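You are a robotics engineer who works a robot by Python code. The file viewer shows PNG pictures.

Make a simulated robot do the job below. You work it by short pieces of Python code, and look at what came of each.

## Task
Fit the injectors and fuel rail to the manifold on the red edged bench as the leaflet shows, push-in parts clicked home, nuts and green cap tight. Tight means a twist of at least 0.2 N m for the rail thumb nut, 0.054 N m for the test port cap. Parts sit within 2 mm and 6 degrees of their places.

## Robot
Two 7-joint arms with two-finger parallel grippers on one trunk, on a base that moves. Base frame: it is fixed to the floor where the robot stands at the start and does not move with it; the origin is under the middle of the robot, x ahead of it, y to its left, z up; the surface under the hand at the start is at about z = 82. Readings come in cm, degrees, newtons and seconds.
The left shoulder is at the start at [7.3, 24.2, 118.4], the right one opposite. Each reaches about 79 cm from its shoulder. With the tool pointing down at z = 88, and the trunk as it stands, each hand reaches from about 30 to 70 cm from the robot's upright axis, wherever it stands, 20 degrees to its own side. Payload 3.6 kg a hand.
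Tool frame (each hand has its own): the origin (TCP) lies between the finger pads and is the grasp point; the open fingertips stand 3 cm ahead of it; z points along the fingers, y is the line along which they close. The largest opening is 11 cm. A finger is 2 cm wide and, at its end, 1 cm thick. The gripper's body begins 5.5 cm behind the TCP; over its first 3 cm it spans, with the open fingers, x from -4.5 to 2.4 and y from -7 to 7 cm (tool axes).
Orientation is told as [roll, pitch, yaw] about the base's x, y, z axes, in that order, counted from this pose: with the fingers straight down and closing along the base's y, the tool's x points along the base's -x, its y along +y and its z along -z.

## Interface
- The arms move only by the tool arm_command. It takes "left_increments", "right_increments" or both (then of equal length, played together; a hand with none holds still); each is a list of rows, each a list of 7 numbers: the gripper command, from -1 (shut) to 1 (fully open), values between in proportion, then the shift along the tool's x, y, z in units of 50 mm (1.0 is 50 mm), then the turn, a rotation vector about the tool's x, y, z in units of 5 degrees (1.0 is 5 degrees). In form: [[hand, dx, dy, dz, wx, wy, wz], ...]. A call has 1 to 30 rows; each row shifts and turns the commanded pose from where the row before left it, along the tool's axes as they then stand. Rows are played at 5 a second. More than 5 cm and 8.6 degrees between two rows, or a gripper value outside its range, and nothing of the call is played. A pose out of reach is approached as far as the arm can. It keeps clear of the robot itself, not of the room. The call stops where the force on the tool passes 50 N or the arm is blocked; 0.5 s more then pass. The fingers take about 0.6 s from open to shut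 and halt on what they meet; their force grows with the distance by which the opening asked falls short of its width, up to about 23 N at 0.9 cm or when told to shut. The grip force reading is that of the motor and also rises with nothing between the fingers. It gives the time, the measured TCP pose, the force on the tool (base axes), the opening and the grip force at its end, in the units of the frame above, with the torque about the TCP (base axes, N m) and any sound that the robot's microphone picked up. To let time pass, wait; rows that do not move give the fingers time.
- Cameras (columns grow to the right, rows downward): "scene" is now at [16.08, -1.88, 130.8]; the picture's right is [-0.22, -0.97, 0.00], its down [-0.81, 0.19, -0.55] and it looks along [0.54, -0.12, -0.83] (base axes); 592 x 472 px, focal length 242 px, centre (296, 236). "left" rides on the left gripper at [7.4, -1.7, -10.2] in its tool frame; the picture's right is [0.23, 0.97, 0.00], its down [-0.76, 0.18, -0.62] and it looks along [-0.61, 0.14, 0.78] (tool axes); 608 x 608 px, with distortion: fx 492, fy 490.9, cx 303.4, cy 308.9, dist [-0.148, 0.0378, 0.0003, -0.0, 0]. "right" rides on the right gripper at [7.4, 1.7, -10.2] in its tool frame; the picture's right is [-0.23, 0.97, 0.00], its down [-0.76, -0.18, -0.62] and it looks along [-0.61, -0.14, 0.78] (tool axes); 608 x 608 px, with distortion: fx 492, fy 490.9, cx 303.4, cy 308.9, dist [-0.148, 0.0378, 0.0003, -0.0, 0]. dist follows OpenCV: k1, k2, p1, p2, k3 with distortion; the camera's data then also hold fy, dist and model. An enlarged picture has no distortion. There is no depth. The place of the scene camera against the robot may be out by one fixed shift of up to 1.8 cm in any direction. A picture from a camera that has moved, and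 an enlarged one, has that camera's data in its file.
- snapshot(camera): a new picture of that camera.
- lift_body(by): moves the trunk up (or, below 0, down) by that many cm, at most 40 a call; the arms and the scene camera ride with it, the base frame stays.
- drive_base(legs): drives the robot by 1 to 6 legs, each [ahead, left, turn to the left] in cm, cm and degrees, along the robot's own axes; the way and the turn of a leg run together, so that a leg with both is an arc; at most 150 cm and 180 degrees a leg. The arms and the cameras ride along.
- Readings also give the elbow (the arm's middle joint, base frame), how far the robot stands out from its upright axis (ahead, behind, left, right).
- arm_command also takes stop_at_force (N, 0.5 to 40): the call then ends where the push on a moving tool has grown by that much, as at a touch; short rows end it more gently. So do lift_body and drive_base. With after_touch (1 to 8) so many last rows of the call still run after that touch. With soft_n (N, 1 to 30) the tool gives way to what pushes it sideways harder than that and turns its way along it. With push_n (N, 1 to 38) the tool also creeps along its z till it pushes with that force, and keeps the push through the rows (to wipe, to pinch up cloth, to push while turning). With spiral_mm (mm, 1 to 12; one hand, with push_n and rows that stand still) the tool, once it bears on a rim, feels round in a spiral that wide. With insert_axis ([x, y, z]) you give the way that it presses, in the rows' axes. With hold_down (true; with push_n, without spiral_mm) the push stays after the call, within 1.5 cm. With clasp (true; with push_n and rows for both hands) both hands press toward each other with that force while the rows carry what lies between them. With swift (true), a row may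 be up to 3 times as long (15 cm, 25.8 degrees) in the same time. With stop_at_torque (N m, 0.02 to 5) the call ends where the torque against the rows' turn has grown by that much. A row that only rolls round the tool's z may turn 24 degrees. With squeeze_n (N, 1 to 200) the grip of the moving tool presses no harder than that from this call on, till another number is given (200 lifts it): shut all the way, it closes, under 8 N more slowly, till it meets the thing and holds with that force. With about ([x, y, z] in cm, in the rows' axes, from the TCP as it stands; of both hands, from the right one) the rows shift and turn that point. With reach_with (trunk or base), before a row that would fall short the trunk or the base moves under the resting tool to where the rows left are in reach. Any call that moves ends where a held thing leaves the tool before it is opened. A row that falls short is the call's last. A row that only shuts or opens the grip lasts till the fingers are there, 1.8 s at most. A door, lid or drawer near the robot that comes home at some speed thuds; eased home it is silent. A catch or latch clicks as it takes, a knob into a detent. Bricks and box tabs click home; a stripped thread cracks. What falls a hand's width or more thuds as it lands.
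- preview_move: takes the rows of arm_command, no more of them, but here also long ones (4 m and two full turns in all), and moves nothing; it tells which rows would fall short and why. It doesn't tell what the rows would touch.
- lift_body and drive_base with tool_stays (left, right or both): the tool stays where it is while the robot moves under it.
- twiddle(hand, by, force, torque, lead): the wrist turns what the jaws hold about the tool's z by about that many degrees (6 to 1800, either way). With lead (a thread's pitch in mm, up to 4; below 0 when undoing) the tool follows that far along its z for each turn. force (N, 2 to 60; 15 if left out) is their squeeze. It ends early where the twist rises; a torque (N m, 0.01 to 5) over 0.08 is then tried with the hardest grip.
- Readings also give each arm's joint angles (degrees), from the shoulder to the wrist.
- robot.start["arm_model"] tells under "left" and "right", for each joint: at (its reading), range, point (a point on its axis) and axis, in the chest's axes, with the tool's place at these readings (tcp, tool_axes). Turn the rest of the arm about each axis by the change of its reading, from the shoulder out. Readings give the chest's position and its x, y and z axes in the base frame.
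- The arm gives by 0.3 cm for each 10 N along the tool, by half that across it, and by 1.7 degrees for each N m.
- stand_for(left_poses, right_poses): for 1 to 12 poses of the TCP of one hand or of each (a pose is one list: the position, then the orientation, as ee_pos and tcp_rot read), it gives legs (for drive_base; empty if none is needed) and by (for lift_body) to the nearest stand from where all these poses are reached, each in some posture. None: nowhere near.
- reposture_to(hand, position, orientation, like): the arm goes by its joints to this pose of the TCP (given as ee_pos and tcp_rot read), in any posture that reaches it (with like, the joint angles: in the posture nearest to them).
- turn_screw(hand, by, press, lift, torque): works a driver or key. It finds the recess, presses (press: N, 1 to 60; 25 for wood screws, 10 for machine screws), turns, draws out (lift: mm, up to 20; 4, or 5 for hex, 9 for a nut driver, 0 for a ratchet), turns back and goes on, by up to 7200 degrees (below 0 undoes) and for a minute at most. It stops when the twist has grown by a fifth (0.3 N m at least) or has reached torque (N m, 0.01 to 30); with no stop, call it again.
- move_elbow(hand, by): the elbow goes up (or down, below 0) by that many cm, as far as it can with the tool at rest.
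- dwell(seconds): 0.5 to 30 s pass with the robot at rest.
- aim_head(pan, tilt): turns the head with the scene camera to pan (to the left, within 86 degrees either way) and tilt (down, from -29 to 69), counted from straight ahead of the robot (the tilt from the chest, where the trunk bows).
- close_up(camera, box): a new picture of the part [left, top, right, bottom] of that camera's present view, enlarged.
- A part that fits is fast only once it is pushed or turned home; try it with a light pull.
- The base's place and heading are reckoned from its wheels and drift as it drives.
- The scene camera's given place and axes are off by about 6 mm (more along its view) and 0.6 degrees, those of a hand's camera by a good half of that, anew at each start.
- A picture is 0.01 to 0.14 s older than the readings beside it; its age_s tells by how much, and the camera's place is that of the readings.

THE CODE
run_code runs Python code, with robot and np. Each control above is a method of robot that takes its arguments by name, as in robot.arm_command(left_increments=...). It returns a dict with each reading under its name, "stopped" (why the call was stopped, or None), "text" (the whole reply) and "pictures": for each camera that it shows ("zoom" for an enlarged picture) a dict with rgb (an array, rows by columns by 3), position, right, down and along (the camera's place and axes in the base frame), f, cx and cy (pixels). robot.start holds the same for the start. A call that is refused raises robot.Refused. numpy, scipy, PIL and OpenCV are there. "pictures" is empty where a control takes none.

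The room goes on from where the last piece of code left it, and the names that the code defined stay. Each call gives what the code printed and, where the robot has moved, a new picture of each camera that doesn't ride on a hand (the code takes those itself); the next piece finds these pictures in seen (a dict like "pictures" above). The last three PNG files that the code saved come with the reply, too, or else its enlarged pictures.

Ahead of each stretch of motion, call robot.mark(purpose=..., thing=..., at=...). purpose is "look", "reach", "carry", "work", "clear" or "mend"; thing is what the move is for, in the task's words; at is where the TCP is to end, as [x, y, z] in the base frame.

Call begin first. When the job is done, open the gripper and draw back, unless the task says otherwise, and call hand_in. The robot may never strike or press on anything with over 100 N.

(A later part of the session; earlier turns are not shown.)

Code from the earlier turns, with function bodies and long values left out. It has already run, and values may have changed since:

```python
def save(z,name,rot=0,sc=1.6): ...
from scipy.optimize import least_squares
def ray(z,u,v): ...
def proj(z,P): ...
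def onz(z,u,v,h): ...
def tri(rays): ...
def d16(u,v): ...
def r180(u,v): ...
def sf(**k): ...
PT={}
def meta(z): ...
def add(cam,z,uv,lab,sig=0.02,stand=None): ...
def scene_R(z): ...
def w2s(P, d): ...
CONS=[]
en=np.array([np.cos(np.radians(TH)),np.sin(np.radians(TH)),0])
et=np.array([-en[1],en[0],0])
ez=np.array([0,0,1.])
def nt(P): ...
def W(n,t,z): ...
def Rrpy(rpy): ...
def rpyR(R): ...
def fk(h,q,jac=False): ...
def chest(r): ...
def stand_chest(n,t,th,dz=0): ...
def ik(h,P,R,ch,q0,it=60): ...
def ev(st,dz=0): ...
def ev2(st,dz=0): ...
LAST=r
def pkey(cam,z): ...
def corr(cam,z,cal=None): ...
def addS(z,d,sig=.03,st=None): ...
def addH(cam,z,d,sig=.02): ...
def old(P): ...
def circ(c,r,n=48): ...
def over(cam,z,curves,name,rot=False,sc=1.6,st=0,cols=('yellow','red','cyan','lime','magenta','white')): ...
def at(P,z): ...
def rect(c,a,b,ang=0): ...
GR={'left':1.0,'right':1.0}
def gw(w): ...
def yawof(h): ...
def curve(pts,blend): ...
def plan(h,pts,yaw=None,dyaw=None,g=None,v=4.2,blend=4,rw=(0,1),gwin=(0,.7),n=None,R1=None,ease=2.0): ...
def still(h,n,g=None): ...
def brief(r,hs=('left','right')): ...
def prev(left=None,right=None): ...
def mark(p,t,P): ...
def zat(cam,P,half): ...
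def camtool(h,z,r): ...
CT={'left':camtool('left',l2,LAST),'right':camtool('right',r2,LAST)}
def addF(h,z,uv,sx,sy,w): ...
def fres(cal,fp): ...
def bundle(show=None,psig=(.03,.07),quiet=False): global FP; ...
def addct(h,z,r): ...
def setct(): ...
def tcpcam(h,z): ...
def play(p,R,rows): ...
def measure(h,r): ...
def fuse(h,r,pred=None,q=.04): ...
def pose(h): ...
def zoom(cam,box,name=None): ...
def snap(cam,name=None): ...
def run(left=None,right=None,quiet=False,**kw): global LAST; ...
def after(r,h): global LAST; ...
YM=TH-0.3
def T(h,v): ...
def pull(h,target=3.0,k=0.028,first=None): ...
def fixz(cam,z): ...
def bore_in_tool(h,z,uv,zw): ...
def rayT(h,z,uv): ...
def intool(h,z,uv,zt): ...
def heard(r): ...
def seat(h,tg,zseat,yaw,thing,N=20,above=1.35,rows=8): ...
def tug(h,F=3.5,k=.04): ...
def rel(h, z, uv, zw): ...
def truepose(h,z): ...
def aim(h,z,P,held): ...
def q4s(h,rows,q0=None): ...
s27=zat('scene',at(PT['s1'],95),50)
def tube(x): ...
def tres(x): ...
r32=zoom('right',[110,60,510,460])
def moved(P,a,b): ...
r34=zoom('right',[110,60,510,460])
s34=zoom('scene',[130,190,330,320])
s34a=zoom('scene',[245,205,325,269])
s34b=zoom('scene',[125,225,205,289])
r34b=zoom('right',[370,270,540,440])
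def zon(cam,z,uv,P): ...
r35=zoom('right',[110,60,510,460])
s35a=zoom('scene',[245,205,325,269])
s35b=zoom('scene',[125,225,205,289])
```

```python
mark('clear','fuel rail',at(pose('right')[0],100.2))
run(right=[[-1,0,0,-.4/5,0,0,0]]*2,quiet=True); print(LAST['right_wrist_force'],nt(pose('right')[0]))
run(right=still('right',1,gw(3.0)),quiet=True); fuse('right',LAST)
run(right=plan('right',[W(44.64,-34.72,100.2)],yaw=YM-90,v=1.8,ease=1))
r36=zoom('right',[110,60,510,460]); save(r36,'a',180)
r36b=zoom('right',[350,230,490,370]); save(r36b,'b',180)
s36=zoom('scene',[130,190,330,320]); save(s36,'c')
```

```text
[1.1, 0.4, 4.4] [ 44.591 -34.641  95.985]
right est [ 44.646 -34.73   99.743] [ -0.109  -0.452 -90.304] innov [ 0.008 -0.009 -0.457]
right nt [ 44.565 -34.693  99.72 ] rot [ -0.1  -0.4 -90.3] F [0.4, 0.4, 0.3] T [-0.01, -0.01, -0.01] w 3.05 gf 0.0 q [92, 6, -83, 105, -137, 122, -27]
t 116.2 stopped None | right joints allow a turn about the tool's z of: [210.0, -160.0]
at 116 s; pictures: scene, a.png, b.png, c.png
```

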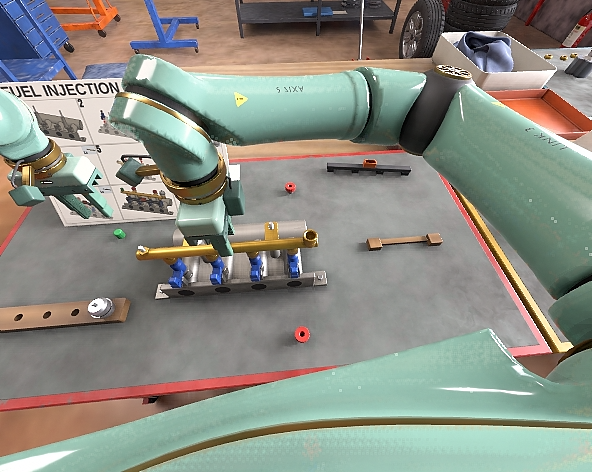

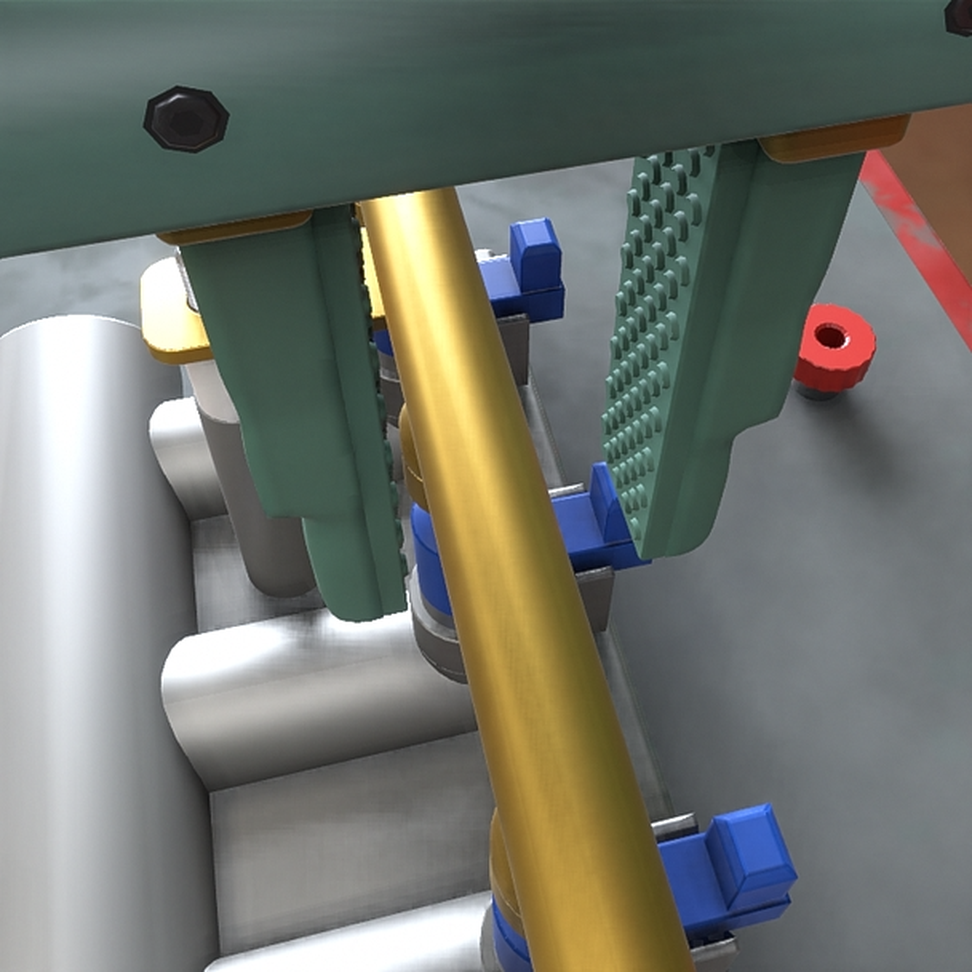

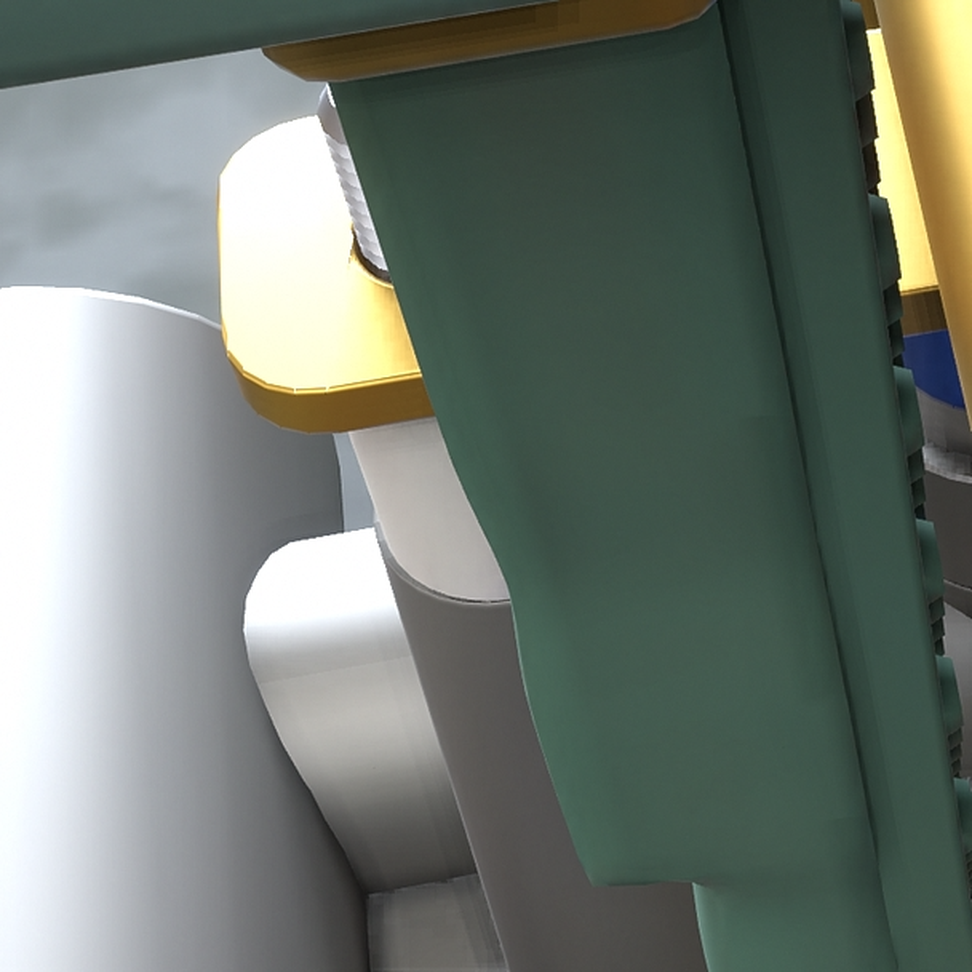

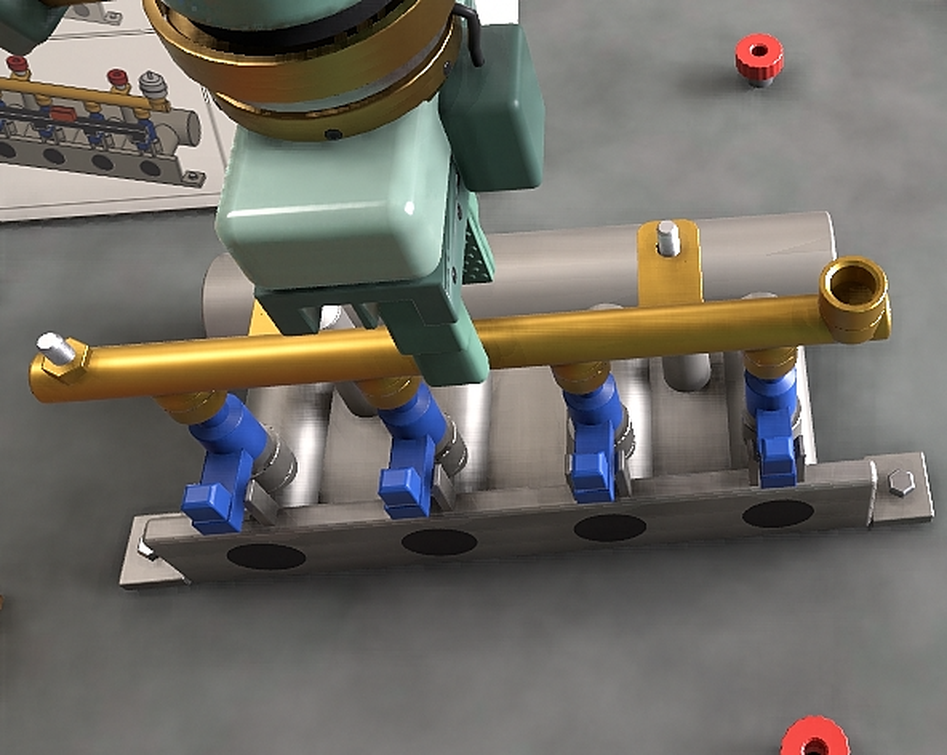

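```python
addH('right',r36,dict(nutA=(829,337),k2=(753,838),k4=(535,234)),.03)
addS(s35a,dict(s2=(301,212))); addS(s35b,dict(s1=(755,45),k1=(545,640)))
bundle(['s2','p2'],psig=(.045,.08),quiet=True)
c=corr('scene',s35a); 
e1=onz(c,*d16(231,300),94.72); e2=onz(c,*d16(386,300),94.72); print('tab edges',nt(e1),nt(e2),'hole',nt(onz(c,*d16(306,262.5),94.72)))
def onT(cam,z,uv,t):
    o,d=ray(corr(cam,z),*uv); return nt(o+d*(t-o@et)/(d@et))
t0=nt(e1)[1]
print('top',onT('right',r36b,r180(418,376),t0),'bottom',onT('right',r36b,r180(432,416),t0))
print('spacer bottom',onT('right',r36b,r180(480,601),nt(PT['s2'])[1]+.83))
over('right',r36b,[circ(at(PT['s2'],91.92),.84),circ(at(PT['s2'],94.28),.84),circ(at(PT['s2'],94.70),.45),circ(at(PT['s2'],95.96),.36)],'a',True)
```

```text
chi2 405.1 dof 435 drift [-0.185  0.565  0.271] finger [0.967 0.096 2.983] fres 1.5
p2 [ 48.62  -41.955  91.933] [0.017 0.017 0.092] n 6 maxres 0.064
s2 [ 48.611 -41.951  96.058] [0.016 0.016 0.09 ] n 11 maxres 0.044
OUT cap scene 0.095
OUT c4 scene 0.126
tab edges [ 48.012 -40.775  94.72 ] [ 47.792 -43.169  94.72 ] hole [ 48.619 -41.959  94.72 ]
top [ 48.769 -40.775  94.689] bottom [ 48.761 -40.775  94.296]
spacer bottom [ 48.878 -41.121  91.904]
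at 116 s; pictures: a.png
```

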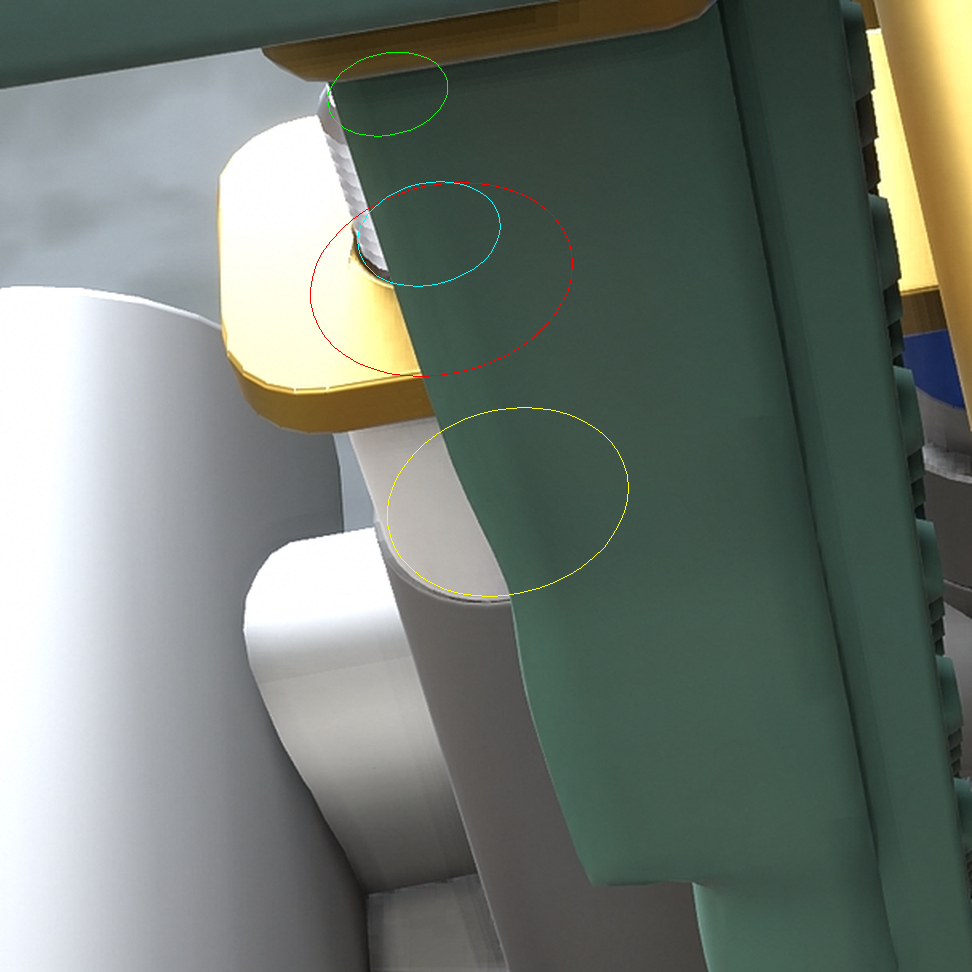

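```python
c=corr('scene',s35b); o,d=ray(c,*d16(177,261)); print('tp',nt(o+d*(44.72-o@en)/(d@en)))
c=corr('scene',s35a); o,d=ray(c,*d16(764,352)); print('cup',nt(o+d*(44.57-o@en)/(d@en)))
hn=at(PT['nutB'],91.5); mark('reach','rail thumb nut',hn)
rows=plan('right',[W(46.5,-35.7,102),W(66,-46.5,99),hn],yaw=YM-90,g=gw(4.0),blend=4); prev(right=rows)
run(right=rows)
r37=zat('right',PT['nutB'],110); save(r37,'a',180)
s37=zoom('scene',[130,190,330,320]); save(s37,'c')
```

```text
tp [ 44.72  -20.845  97.361]
cup [ 44.57  -48.541  97.357]
10 rows: every row is in reach
right est [ 69.472 -47.12   91.427] [ -0.246   0.096 -90.23 ] innov [ 0.134 -0.101 -0.112]
right nt [ 69.459 -47.106  91.51 ] rot [ -0.4   0.1 -90.1] F [-0.4, -0.4, -0.6] T [0.0, -0.01, 0.03] w 4.05 gf 0.0 q [89, 15, -88, 58, -129, 103, -71]
t 118.7 stopped None | right joints allow a turn about the tool's z of: [250.0, -100.0]
at 119 s; pictures: scene, a.png, c.png
```

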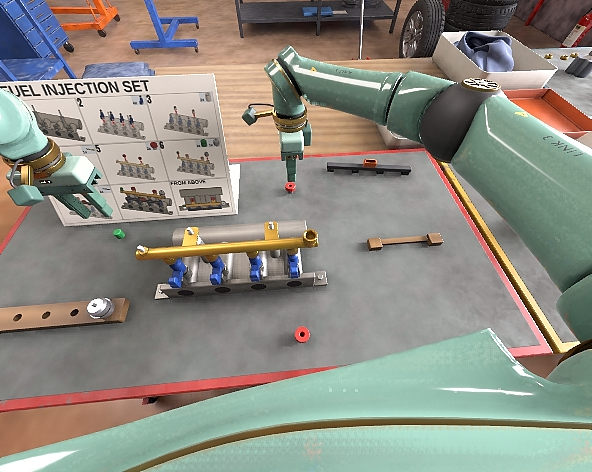

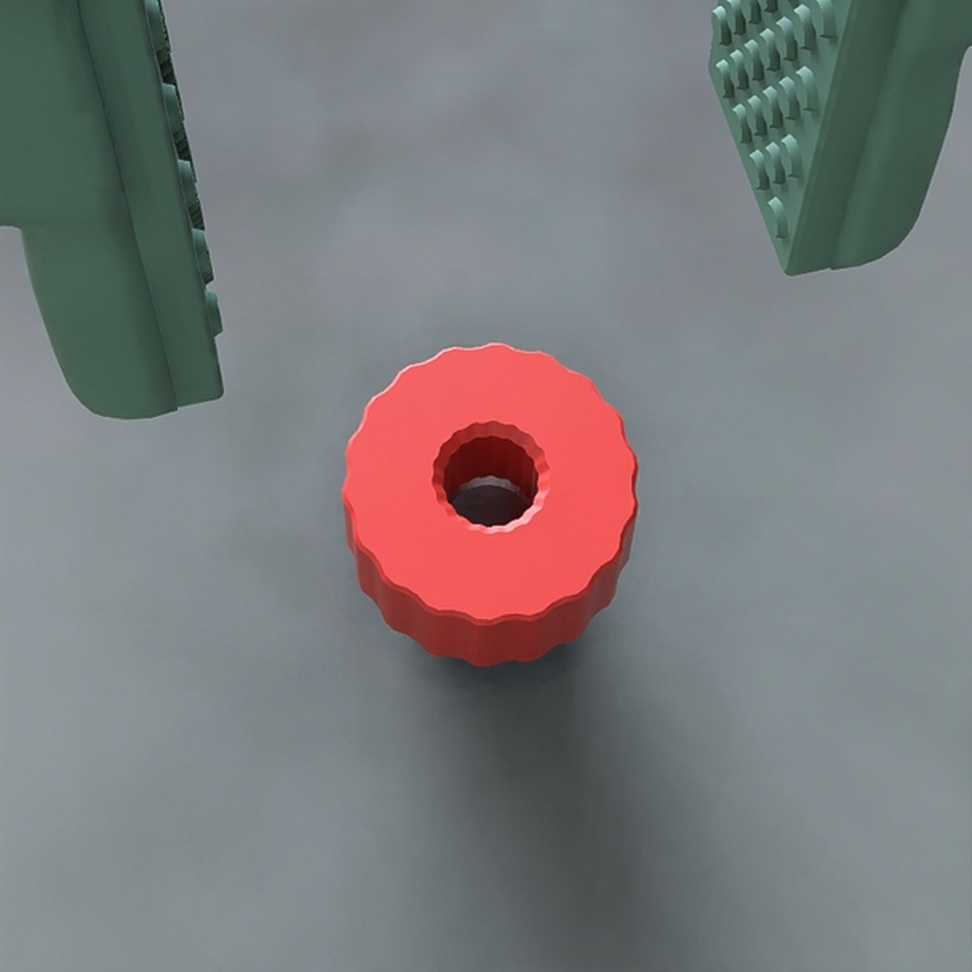

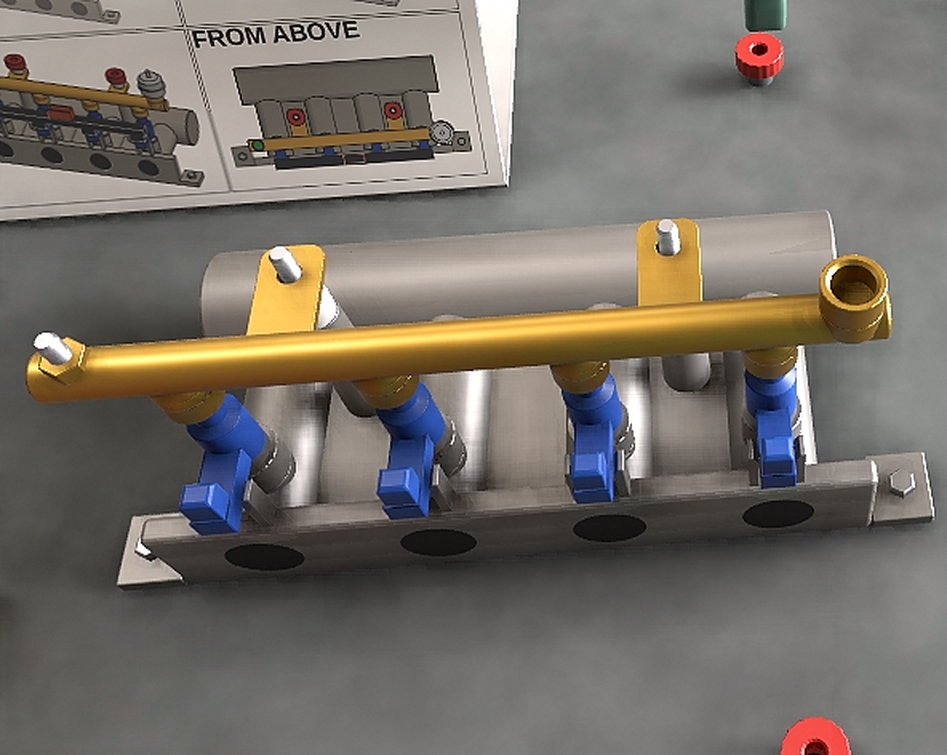

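```python
addH('right',r37,dict(nutB=(491.5,477)))
g=rel('right',r37,(491.5,477),84.22); print(nt(g),nt(PT['nutB'])); g=at(g,85.85)
mark('reach','rail thumb nut',g)
run(right=plan('right',[at(g,89),g],yaw=YM-90,g=gw(3.7),v=1.8,blend=.8,ease=1.5))
r38=zoom('right',[190,150,440,400]); save(r38,'a',180)
```

```text
[ 69.369 -46.893  84.221] [ 69.402 -47.035  84.118]
right est [ 69.348 -46.871  85.83 ] [ -0.011  -0.008 -90.249] innov [-0.041  0.026 -0.032]
right nt [ 69.258 -46.822  85.83 ] rot [  0.    0.  -90.2] F [-0.1, -0.3, -0.6] T [-0.01, -0.01, 0.02] w 3.81 gf 0.0 q [83, 12, -86, 53, -132, 97, -71]
t 120.1 stopped None | right joints allow a turn about the tool's z of: [250.0, -100.0]
at 120 s; pictures: scene, a.png
```

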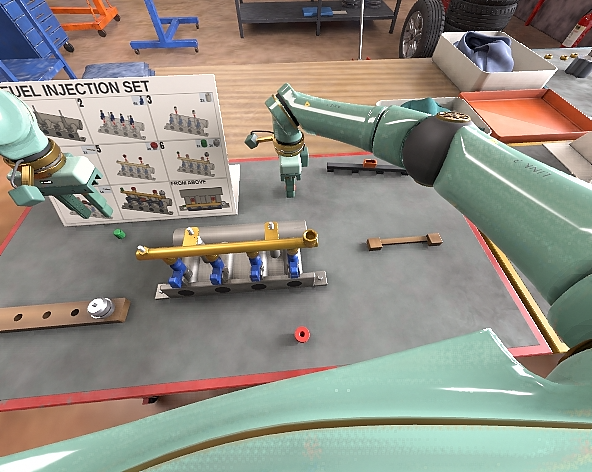

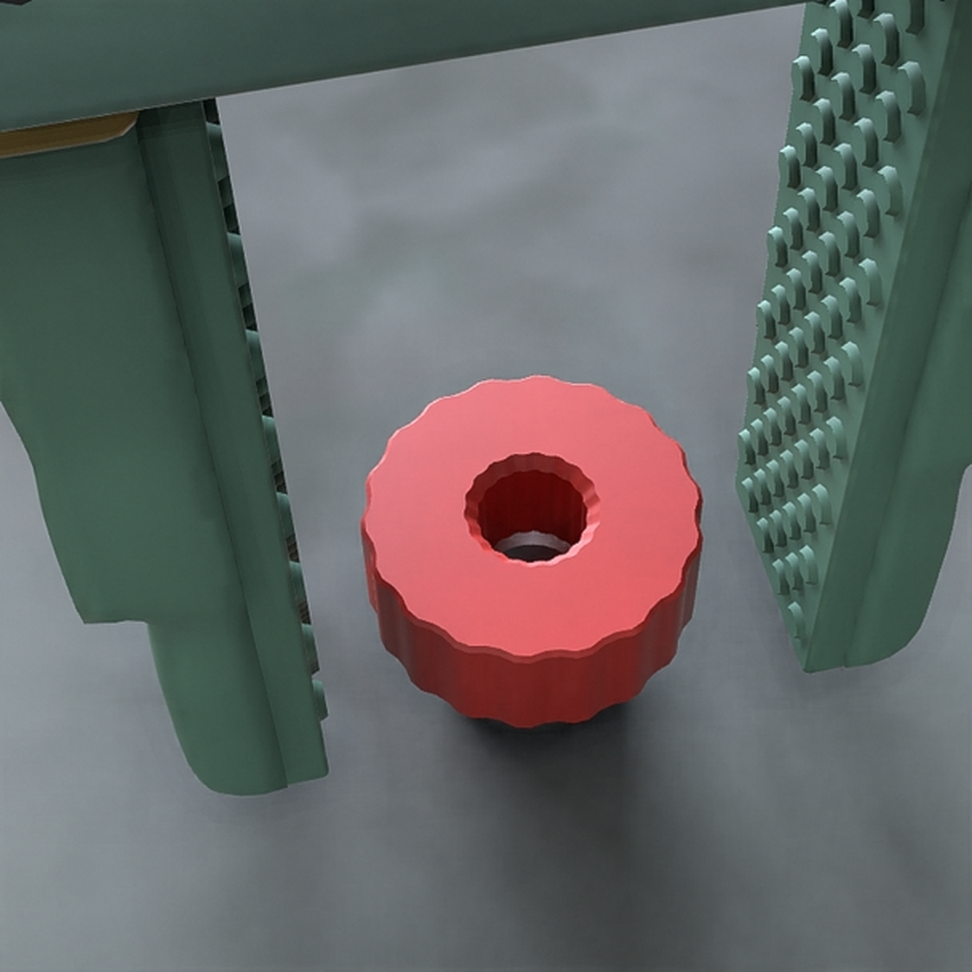

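```python
addH('right',r38,dict(nutB=(532.5,510)))
bundle(['nutB','nutA'],psig=(.045,.08),quiet=True)
p,R=truepose('right',r38); print(R.T@(PT['nutB']-p), nt(p))
for zt in (1.5,1.6,1.7):
    v=intool('right',r38,(532.5,510),zt); o,d=rayT('right',r38,(532.5,510)); print(v,'dia',341/1.6/r38['f']*((v-o)@CT['right'][1][:,2]))
v=intool('right',r37,(491.5,477),7.2); print('dia37',296/1.6/r37['f']*((v-o)@CT['right'][1][:,2]))
```

```text
chi2 411.2 dof 439 drift [-0.182  0.567  0.271] finger [0.967 0.096 2.981] fres 1.6
nutA [ 31.684 -46.049  84.205] [0.022 0.024 0.097] n 6 maxres 0.045
nutB [ 69.383 -47.03   84.15 ] [0.03  0.025 0.099] n 6 maxres 0.04
OUT cap scene 0.095
OUT c4 scene 0.126
[-0.221  0.048  1.642] [ 69.336 -46.81   85.792]
[-0.143  0.071  1.5  ] dia 2.6626317528597503
[-0.208  0.056  1.6  ] dia 2.684551288707313
[-0.273  0.04   1.7  ] dia 2.706470824554876
dia37 2.6934512056516535
at 120 s; pictures: none, as the robot has not moved
```

```python
run(right=[[gw(3.3),-.22/5,.045/5,0,0,0,0],[gw(3.3),0,0,0,0,0,0],[-1,0,0,0,0,0,0]]); 
r39=zoom('right',[190,150,440,400]); save(r39,'a',180)
ztn=truepose('right',r38)[0][2]-PT['nutB'][2]
assert 2.4<LAST['right_grip_width']<2.85
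hs=at(PT['s1'],102.3); mark('carry','rail thumb nut',hs)
p=pose('right')[0]
rows=plan('right',[at(p,96),W(55,-35,104),at(hs,104),hs],yaw=YM-90,blend=5,ease=2.5); prev(right=rows)
run(right=rows)
r40=zoom('right',[200,100,420,320]); save(r40,'b',180)
r40b=zoom('right',[60,20,560,520]); save(r40b,'c',180)
```

```text
right est [ 69.365 -47.129  85.839] [ -0.057   0.001 -90.249] innov [-0.028 -0.071  0.014]
right nt [ 69.332 -47.209  85.83 ] rot [  0.    0.  -90.2] F [0.0, 0.1, 0.0] T [0.01, -0.01, -0.01] w 2.58 gf 23.3 q [83, 12, -86, 52, -132, 97, -71]
t 121.0 stopped None | right joints allow a turn about the tool's z of: [250.0, -100.0]
12 rows: every row is in reach
right est [ 48.689 -27.584 102.316] [ -0.067   0.008 -90.261] innov [ 0.027 -0.028  0.027]
right nt [ 48.716 -27.593 102.25 ] rot [  0.    0.  -90.2] F [0.2, -0.5, -0.7] T [0.03, -0.01, -0.01] w 2.58 gf 22.8 q [97, -6, -83, 81, -133, 120, -37]
t 123.8 stopped None | right joints allow a turn about the tool's z of: [220.0, -140.0]
at 124 s; pictures: scene, a.png, b.png, c.png
```

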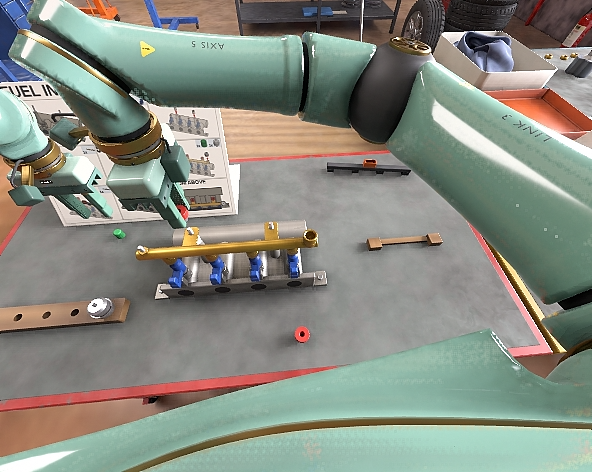

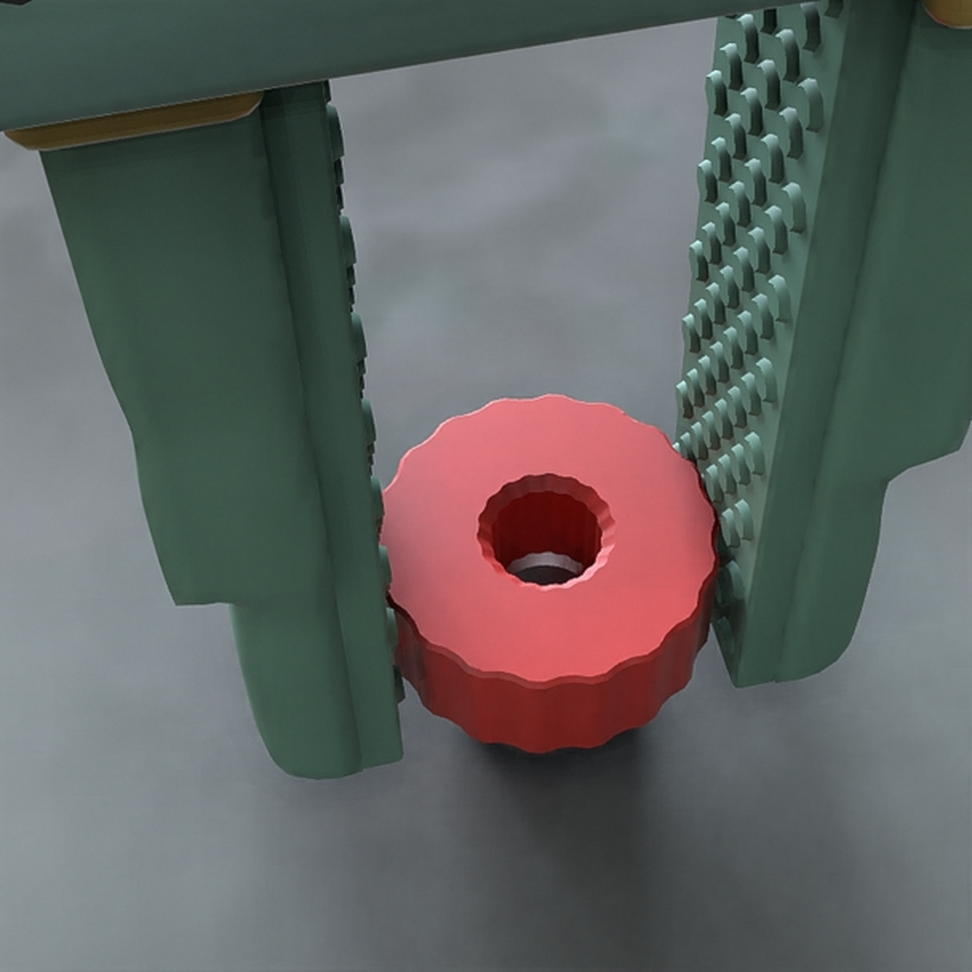

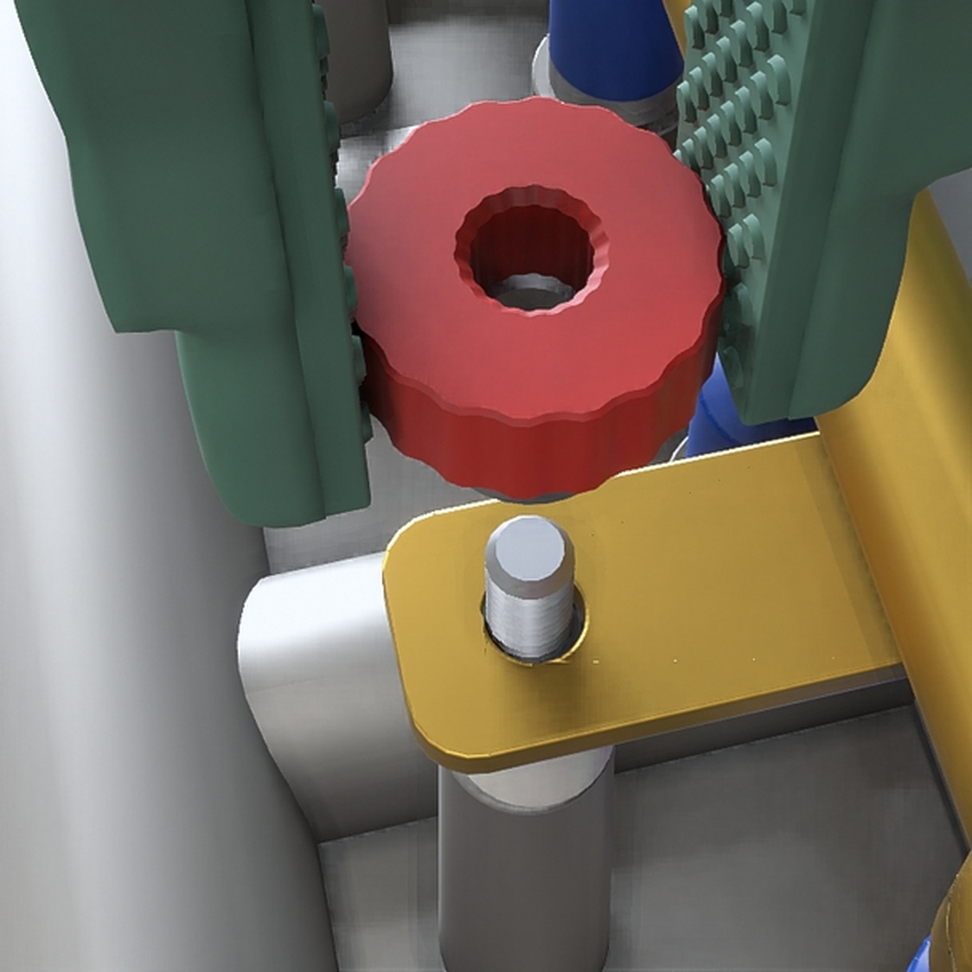

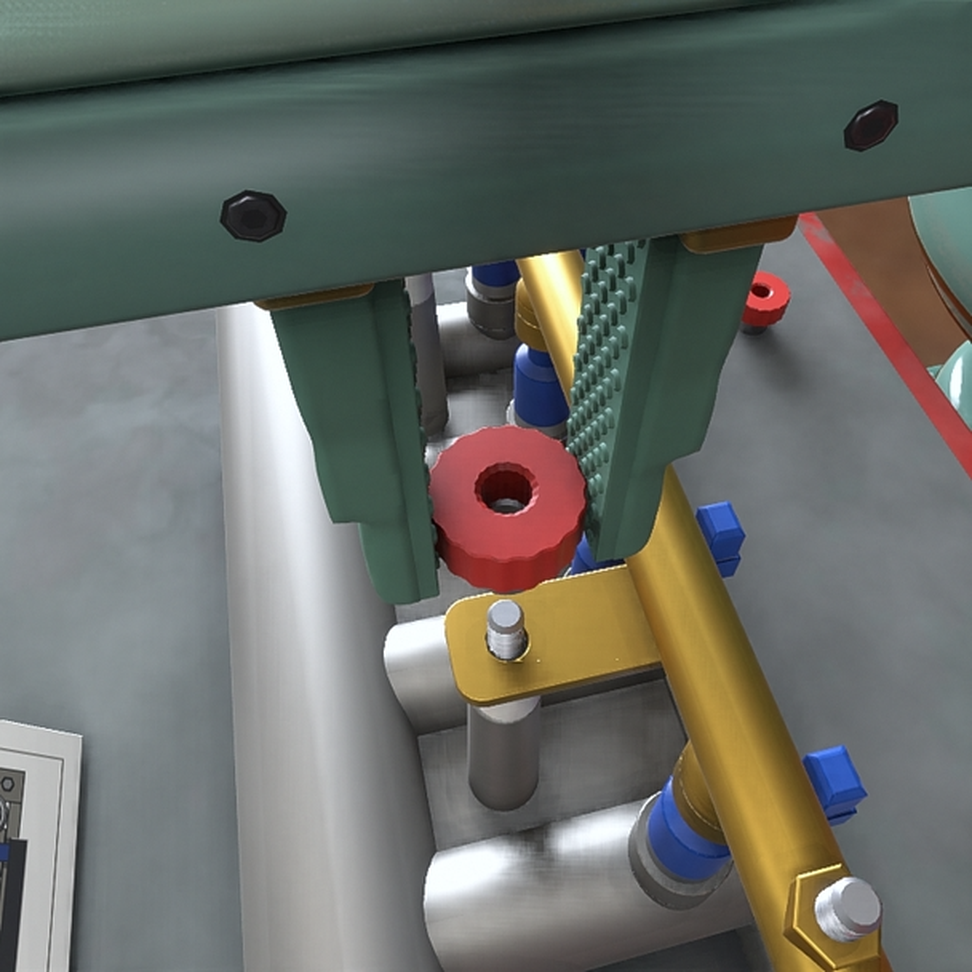

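```python
addH('right',r40,dict(s1=(530,548)))
addH('right',r40b,dict(tp2=(854,905),nutA=(762,291),k1=(835,770),k2=(722,518)),.03)
addS(s35b,dict(tp2=(177,261))); addS(s35a,dict(cup2=(764,352))); PT['cup2']=W(44.57,-48.54,97.36)
CONS.append(lambda P:[(P['cup2']-P['tp2'])[2]/.05])
bundle(['s1','tp2','cup2'],psig=(.045,.08),quiet=True)
held=intool('right',r40,(532,250),ztn); print(ztn,held)
tg=aim('right',r40,PT['s1'],held)
mark('carry','rail thumb nut',at(tg,99.3))
rows=plan('right',[at(tg,100.4)],yaw=YM-90,v=.6,ease=0)+[[-1,0,0,.2/5,0,0,0]]*10
r=run(right=rows,stop_at_force=5)
r41=zoom('right',[200,100,420,320]); save(r41,'b',180)
```

```text
chi2 422.4 dof 448 drift [-0.179  0.569  0.28 ] finger [0.968 0.096 2.982] fres 1.5
cup2 [ 44.545 -48.536  97.398] [0.068 0.041 0.113] n 1 maxres 0.0
s1 [ 48.681 -27.562  96.064] [0.016 0.015 0.09 ] n 11 maxres 0.046
tp2 [ 44.692 -20.882  97.398] [0.031 0.031 0.101] n 2 maxres 0.002
OUT cap scene 0.096
OUT c4 scene 0.125
1.6421250891973074 [-0.011 -0.011  1.642]
target in tool [ 0.025 -0.022  6.285] held [-0.011 -0.011  1.642] truepose [ 48.708 -27.585 102.349]
right est [ 48.547 -27.409  99.851] [ -0.072   0.03  -90.211] innov None
right nt [ 48.548 -27.39   99.91 ] rot [  0.    0.  -90.2] F [-0.3, 0.4, 0.0] T [0.01, -0.04, -0.02] w 2.58 gf 22.6 q [94, -6, -84, 81, -134, 117, -35]
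t 126.3 stopped stopped in row 9 (right hand): the force on the tool changed by as much as was asked; the commanded pose now lies on the row's line, as far along as the tool got | right joints allow a turn about the tool's z of: [220.0, -140.0] / stopped in row 9 (right hand): the force on the tool changed by as much as was asked; the commanded pose now lies on the row's line, as far along as the tool got
at 126 s; pictures: scene, b.png
```

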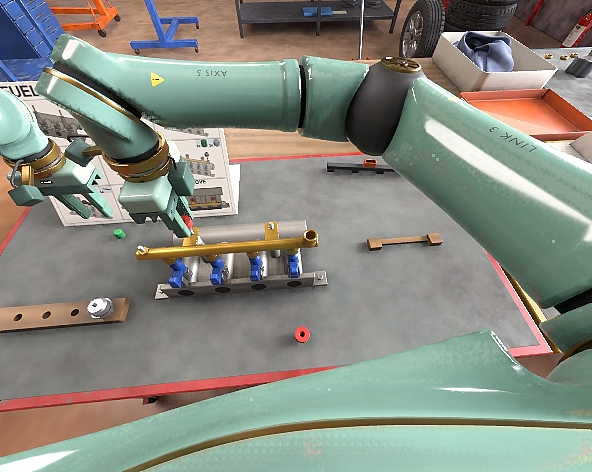

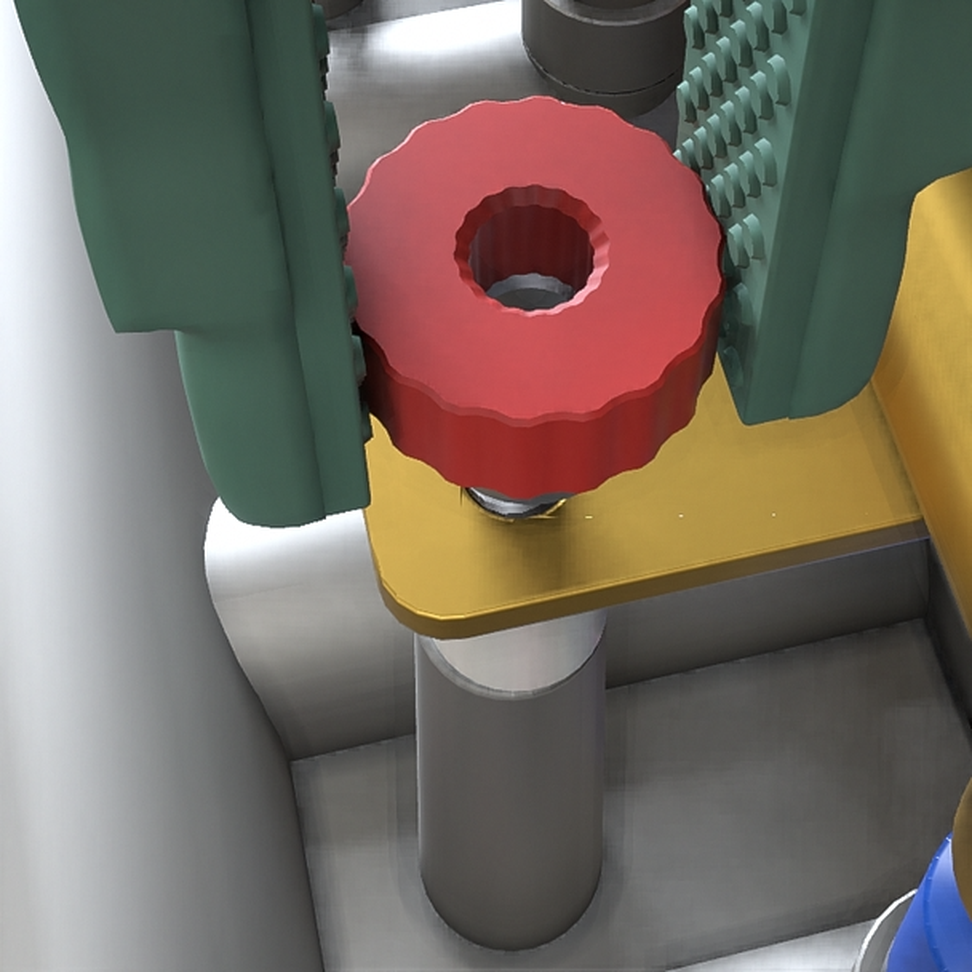

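```python
def fitcirc(cam,z,uvs,zw,r,c0,rot=True):
    c=corr(cam,z); P=np.array([onz(c,*(r180(*u) if rot else d16(*u)),zw) for u in uvs])
    s=least_squares(lambda x:np.linalg.norm(P[:,:2]-x,axis=1)-r,c0[:2]); return np.r_[s.x,zw],s.fun
p,R=pose('right')
for z_,uv in ((r41,[(511,697),(440,668),(585,665)]),(r40,[(530,813),(465,790),(594,785)])):
    c,f=fitcirc('right',z_,uv,91.92,.87,PT['s1']); print(nt(c),f)
over('right',r41,[circ(at(PT['s1'],91.92),.87),circ(at(PT['s1'],94.69),.45),circ(at(PT['s1'],86),.87)],'a',True)
over('right',r40,[circ(at(PT['s1'],91.92),.87),circ(at(PT['s1'],94.69),.45),circ(at(PT['s1'],86),.87)],'b',True)
```

```text
[ 48.642 -27.576  91.92 ] [-0.011  0.008  0.008]
[ 48.701 -27.514  91.92 ] [-0.017  0.013  0.013]
at 126 s; pictures: a.png, b.png
```

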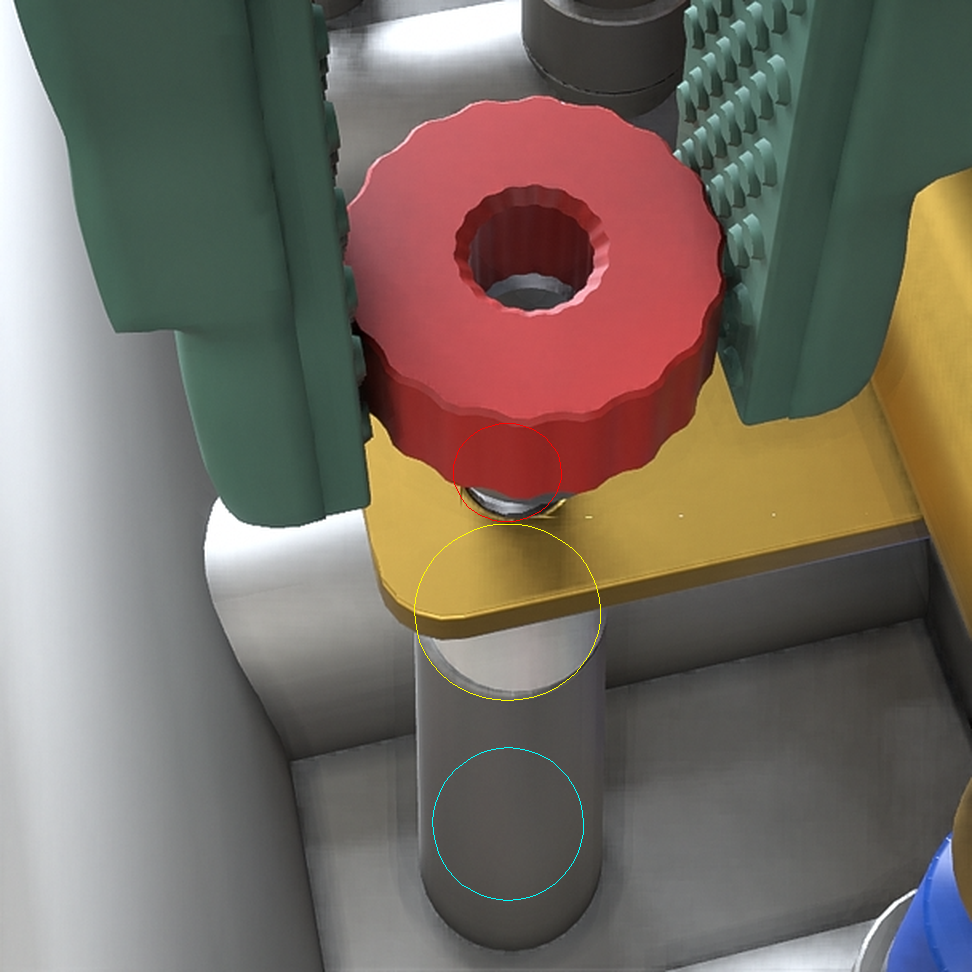

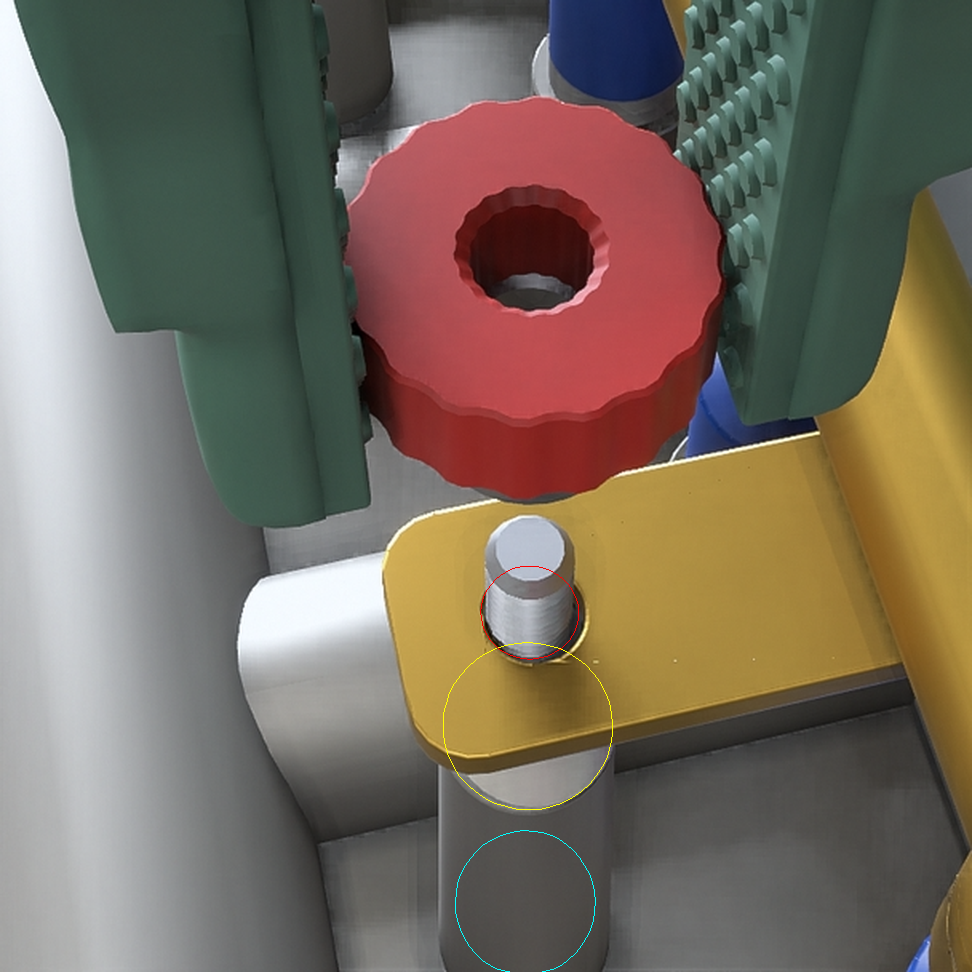

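```python
d=pose('right')[1].T@(0.08*en-0.19*et)
rows=[[-1,float(d[0]/5),float(d[1]/5),-.06/5,0,0,0],[-1,0,0,0,0,0,0]]+[[-1,0,0,.15/5,0,0,0]]*10
r=run(right=rows,stop_at_force=6)
r42=zoom('right',[200,100,420,320]); over('right',r42,[circ(at(PT['s1'],91.92),.87),circ(T('right',[0,0,pose('right')[0][2]-91.92]),.87)],'a',True)
```

```text
right est [ 48.681 -27.723  99.097] [ -0.075  -0.002 -90.186] innov None
right nt [ 48.667 -27.715  98.98 ] rot [  0.    0.  -90.2] F [-1.3, -0.1, 1.0] T [-0.02, 0.01, -0.01] w 2.58 gf 22.8 q [94, -6, -85, 81, -134, 116, -35]
t 128.9 stopped stopped in row 11 (right hand): the force on the tool changed by as much as was asked; the commanded pose now lies on the row's line, as far along as the tool got | right joints allow a turn about the tool's z of: [220.0, -140.0] / stopped in row 11 (right hand): the force on the tool changed by as much as was asked; the commanded pose now lies on the row's line, as far along as the tool got
at 129 s; pictures: scene, a.png
```

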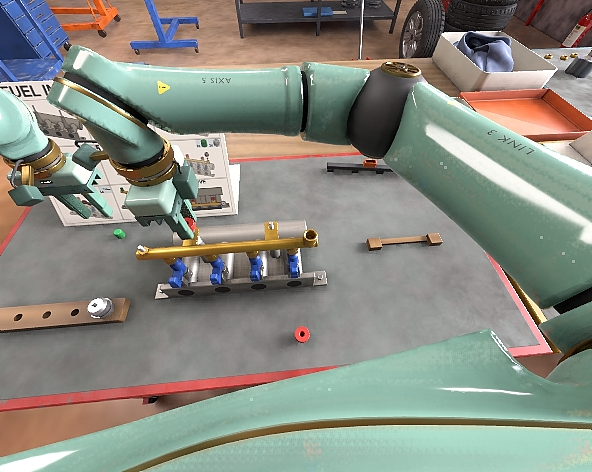

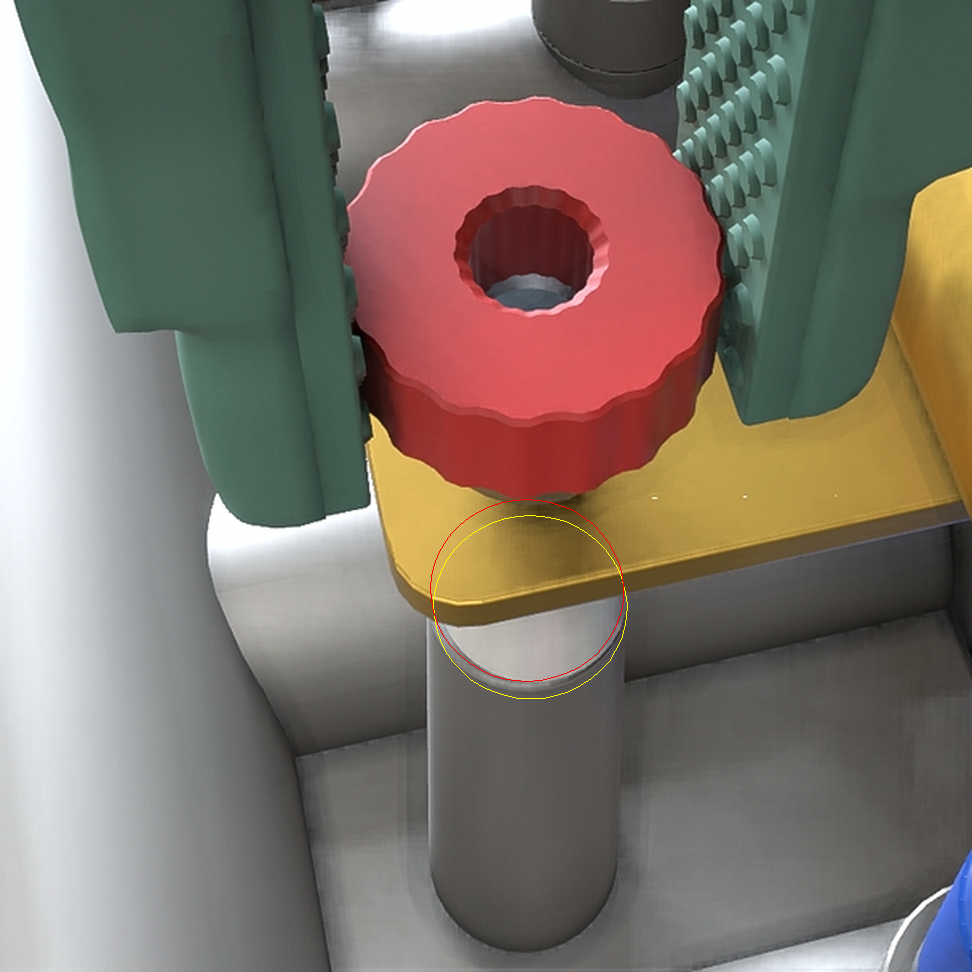

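```python
mark('work','rail thumb nut',at(PT['s1'],98.6))
r=robot.twiddle(hand='right',by=1800,force=15,torque=0.25,lead=1.25); after(r,'right')
GR['right']=gw(r['right_grip_width'])
r43=zoom('right',[160,100,460,400]); save(r43,'a',180)
s43=zat('scene',at(PT['s1'],96),40); save(s43,'b')
```

```text
right est [ 48.722 -27.511  98.748] [ 0.096  0.728 69.425]
right nt [ 48.892 -27.501  98.73 ] rot [ 0.1  0.7 69.4] F [0.5, 0.2, 0.4] T [-0.02, -0.05, 0.02] w 4.11 gf 0.0 q [102, -6, -95, 80, -117, 103, 172]
t 194.9 stopped None | fingers rolled: 1280.0 / strokes: 8
at 195 s; pictures: scene, a.png, b.png
```

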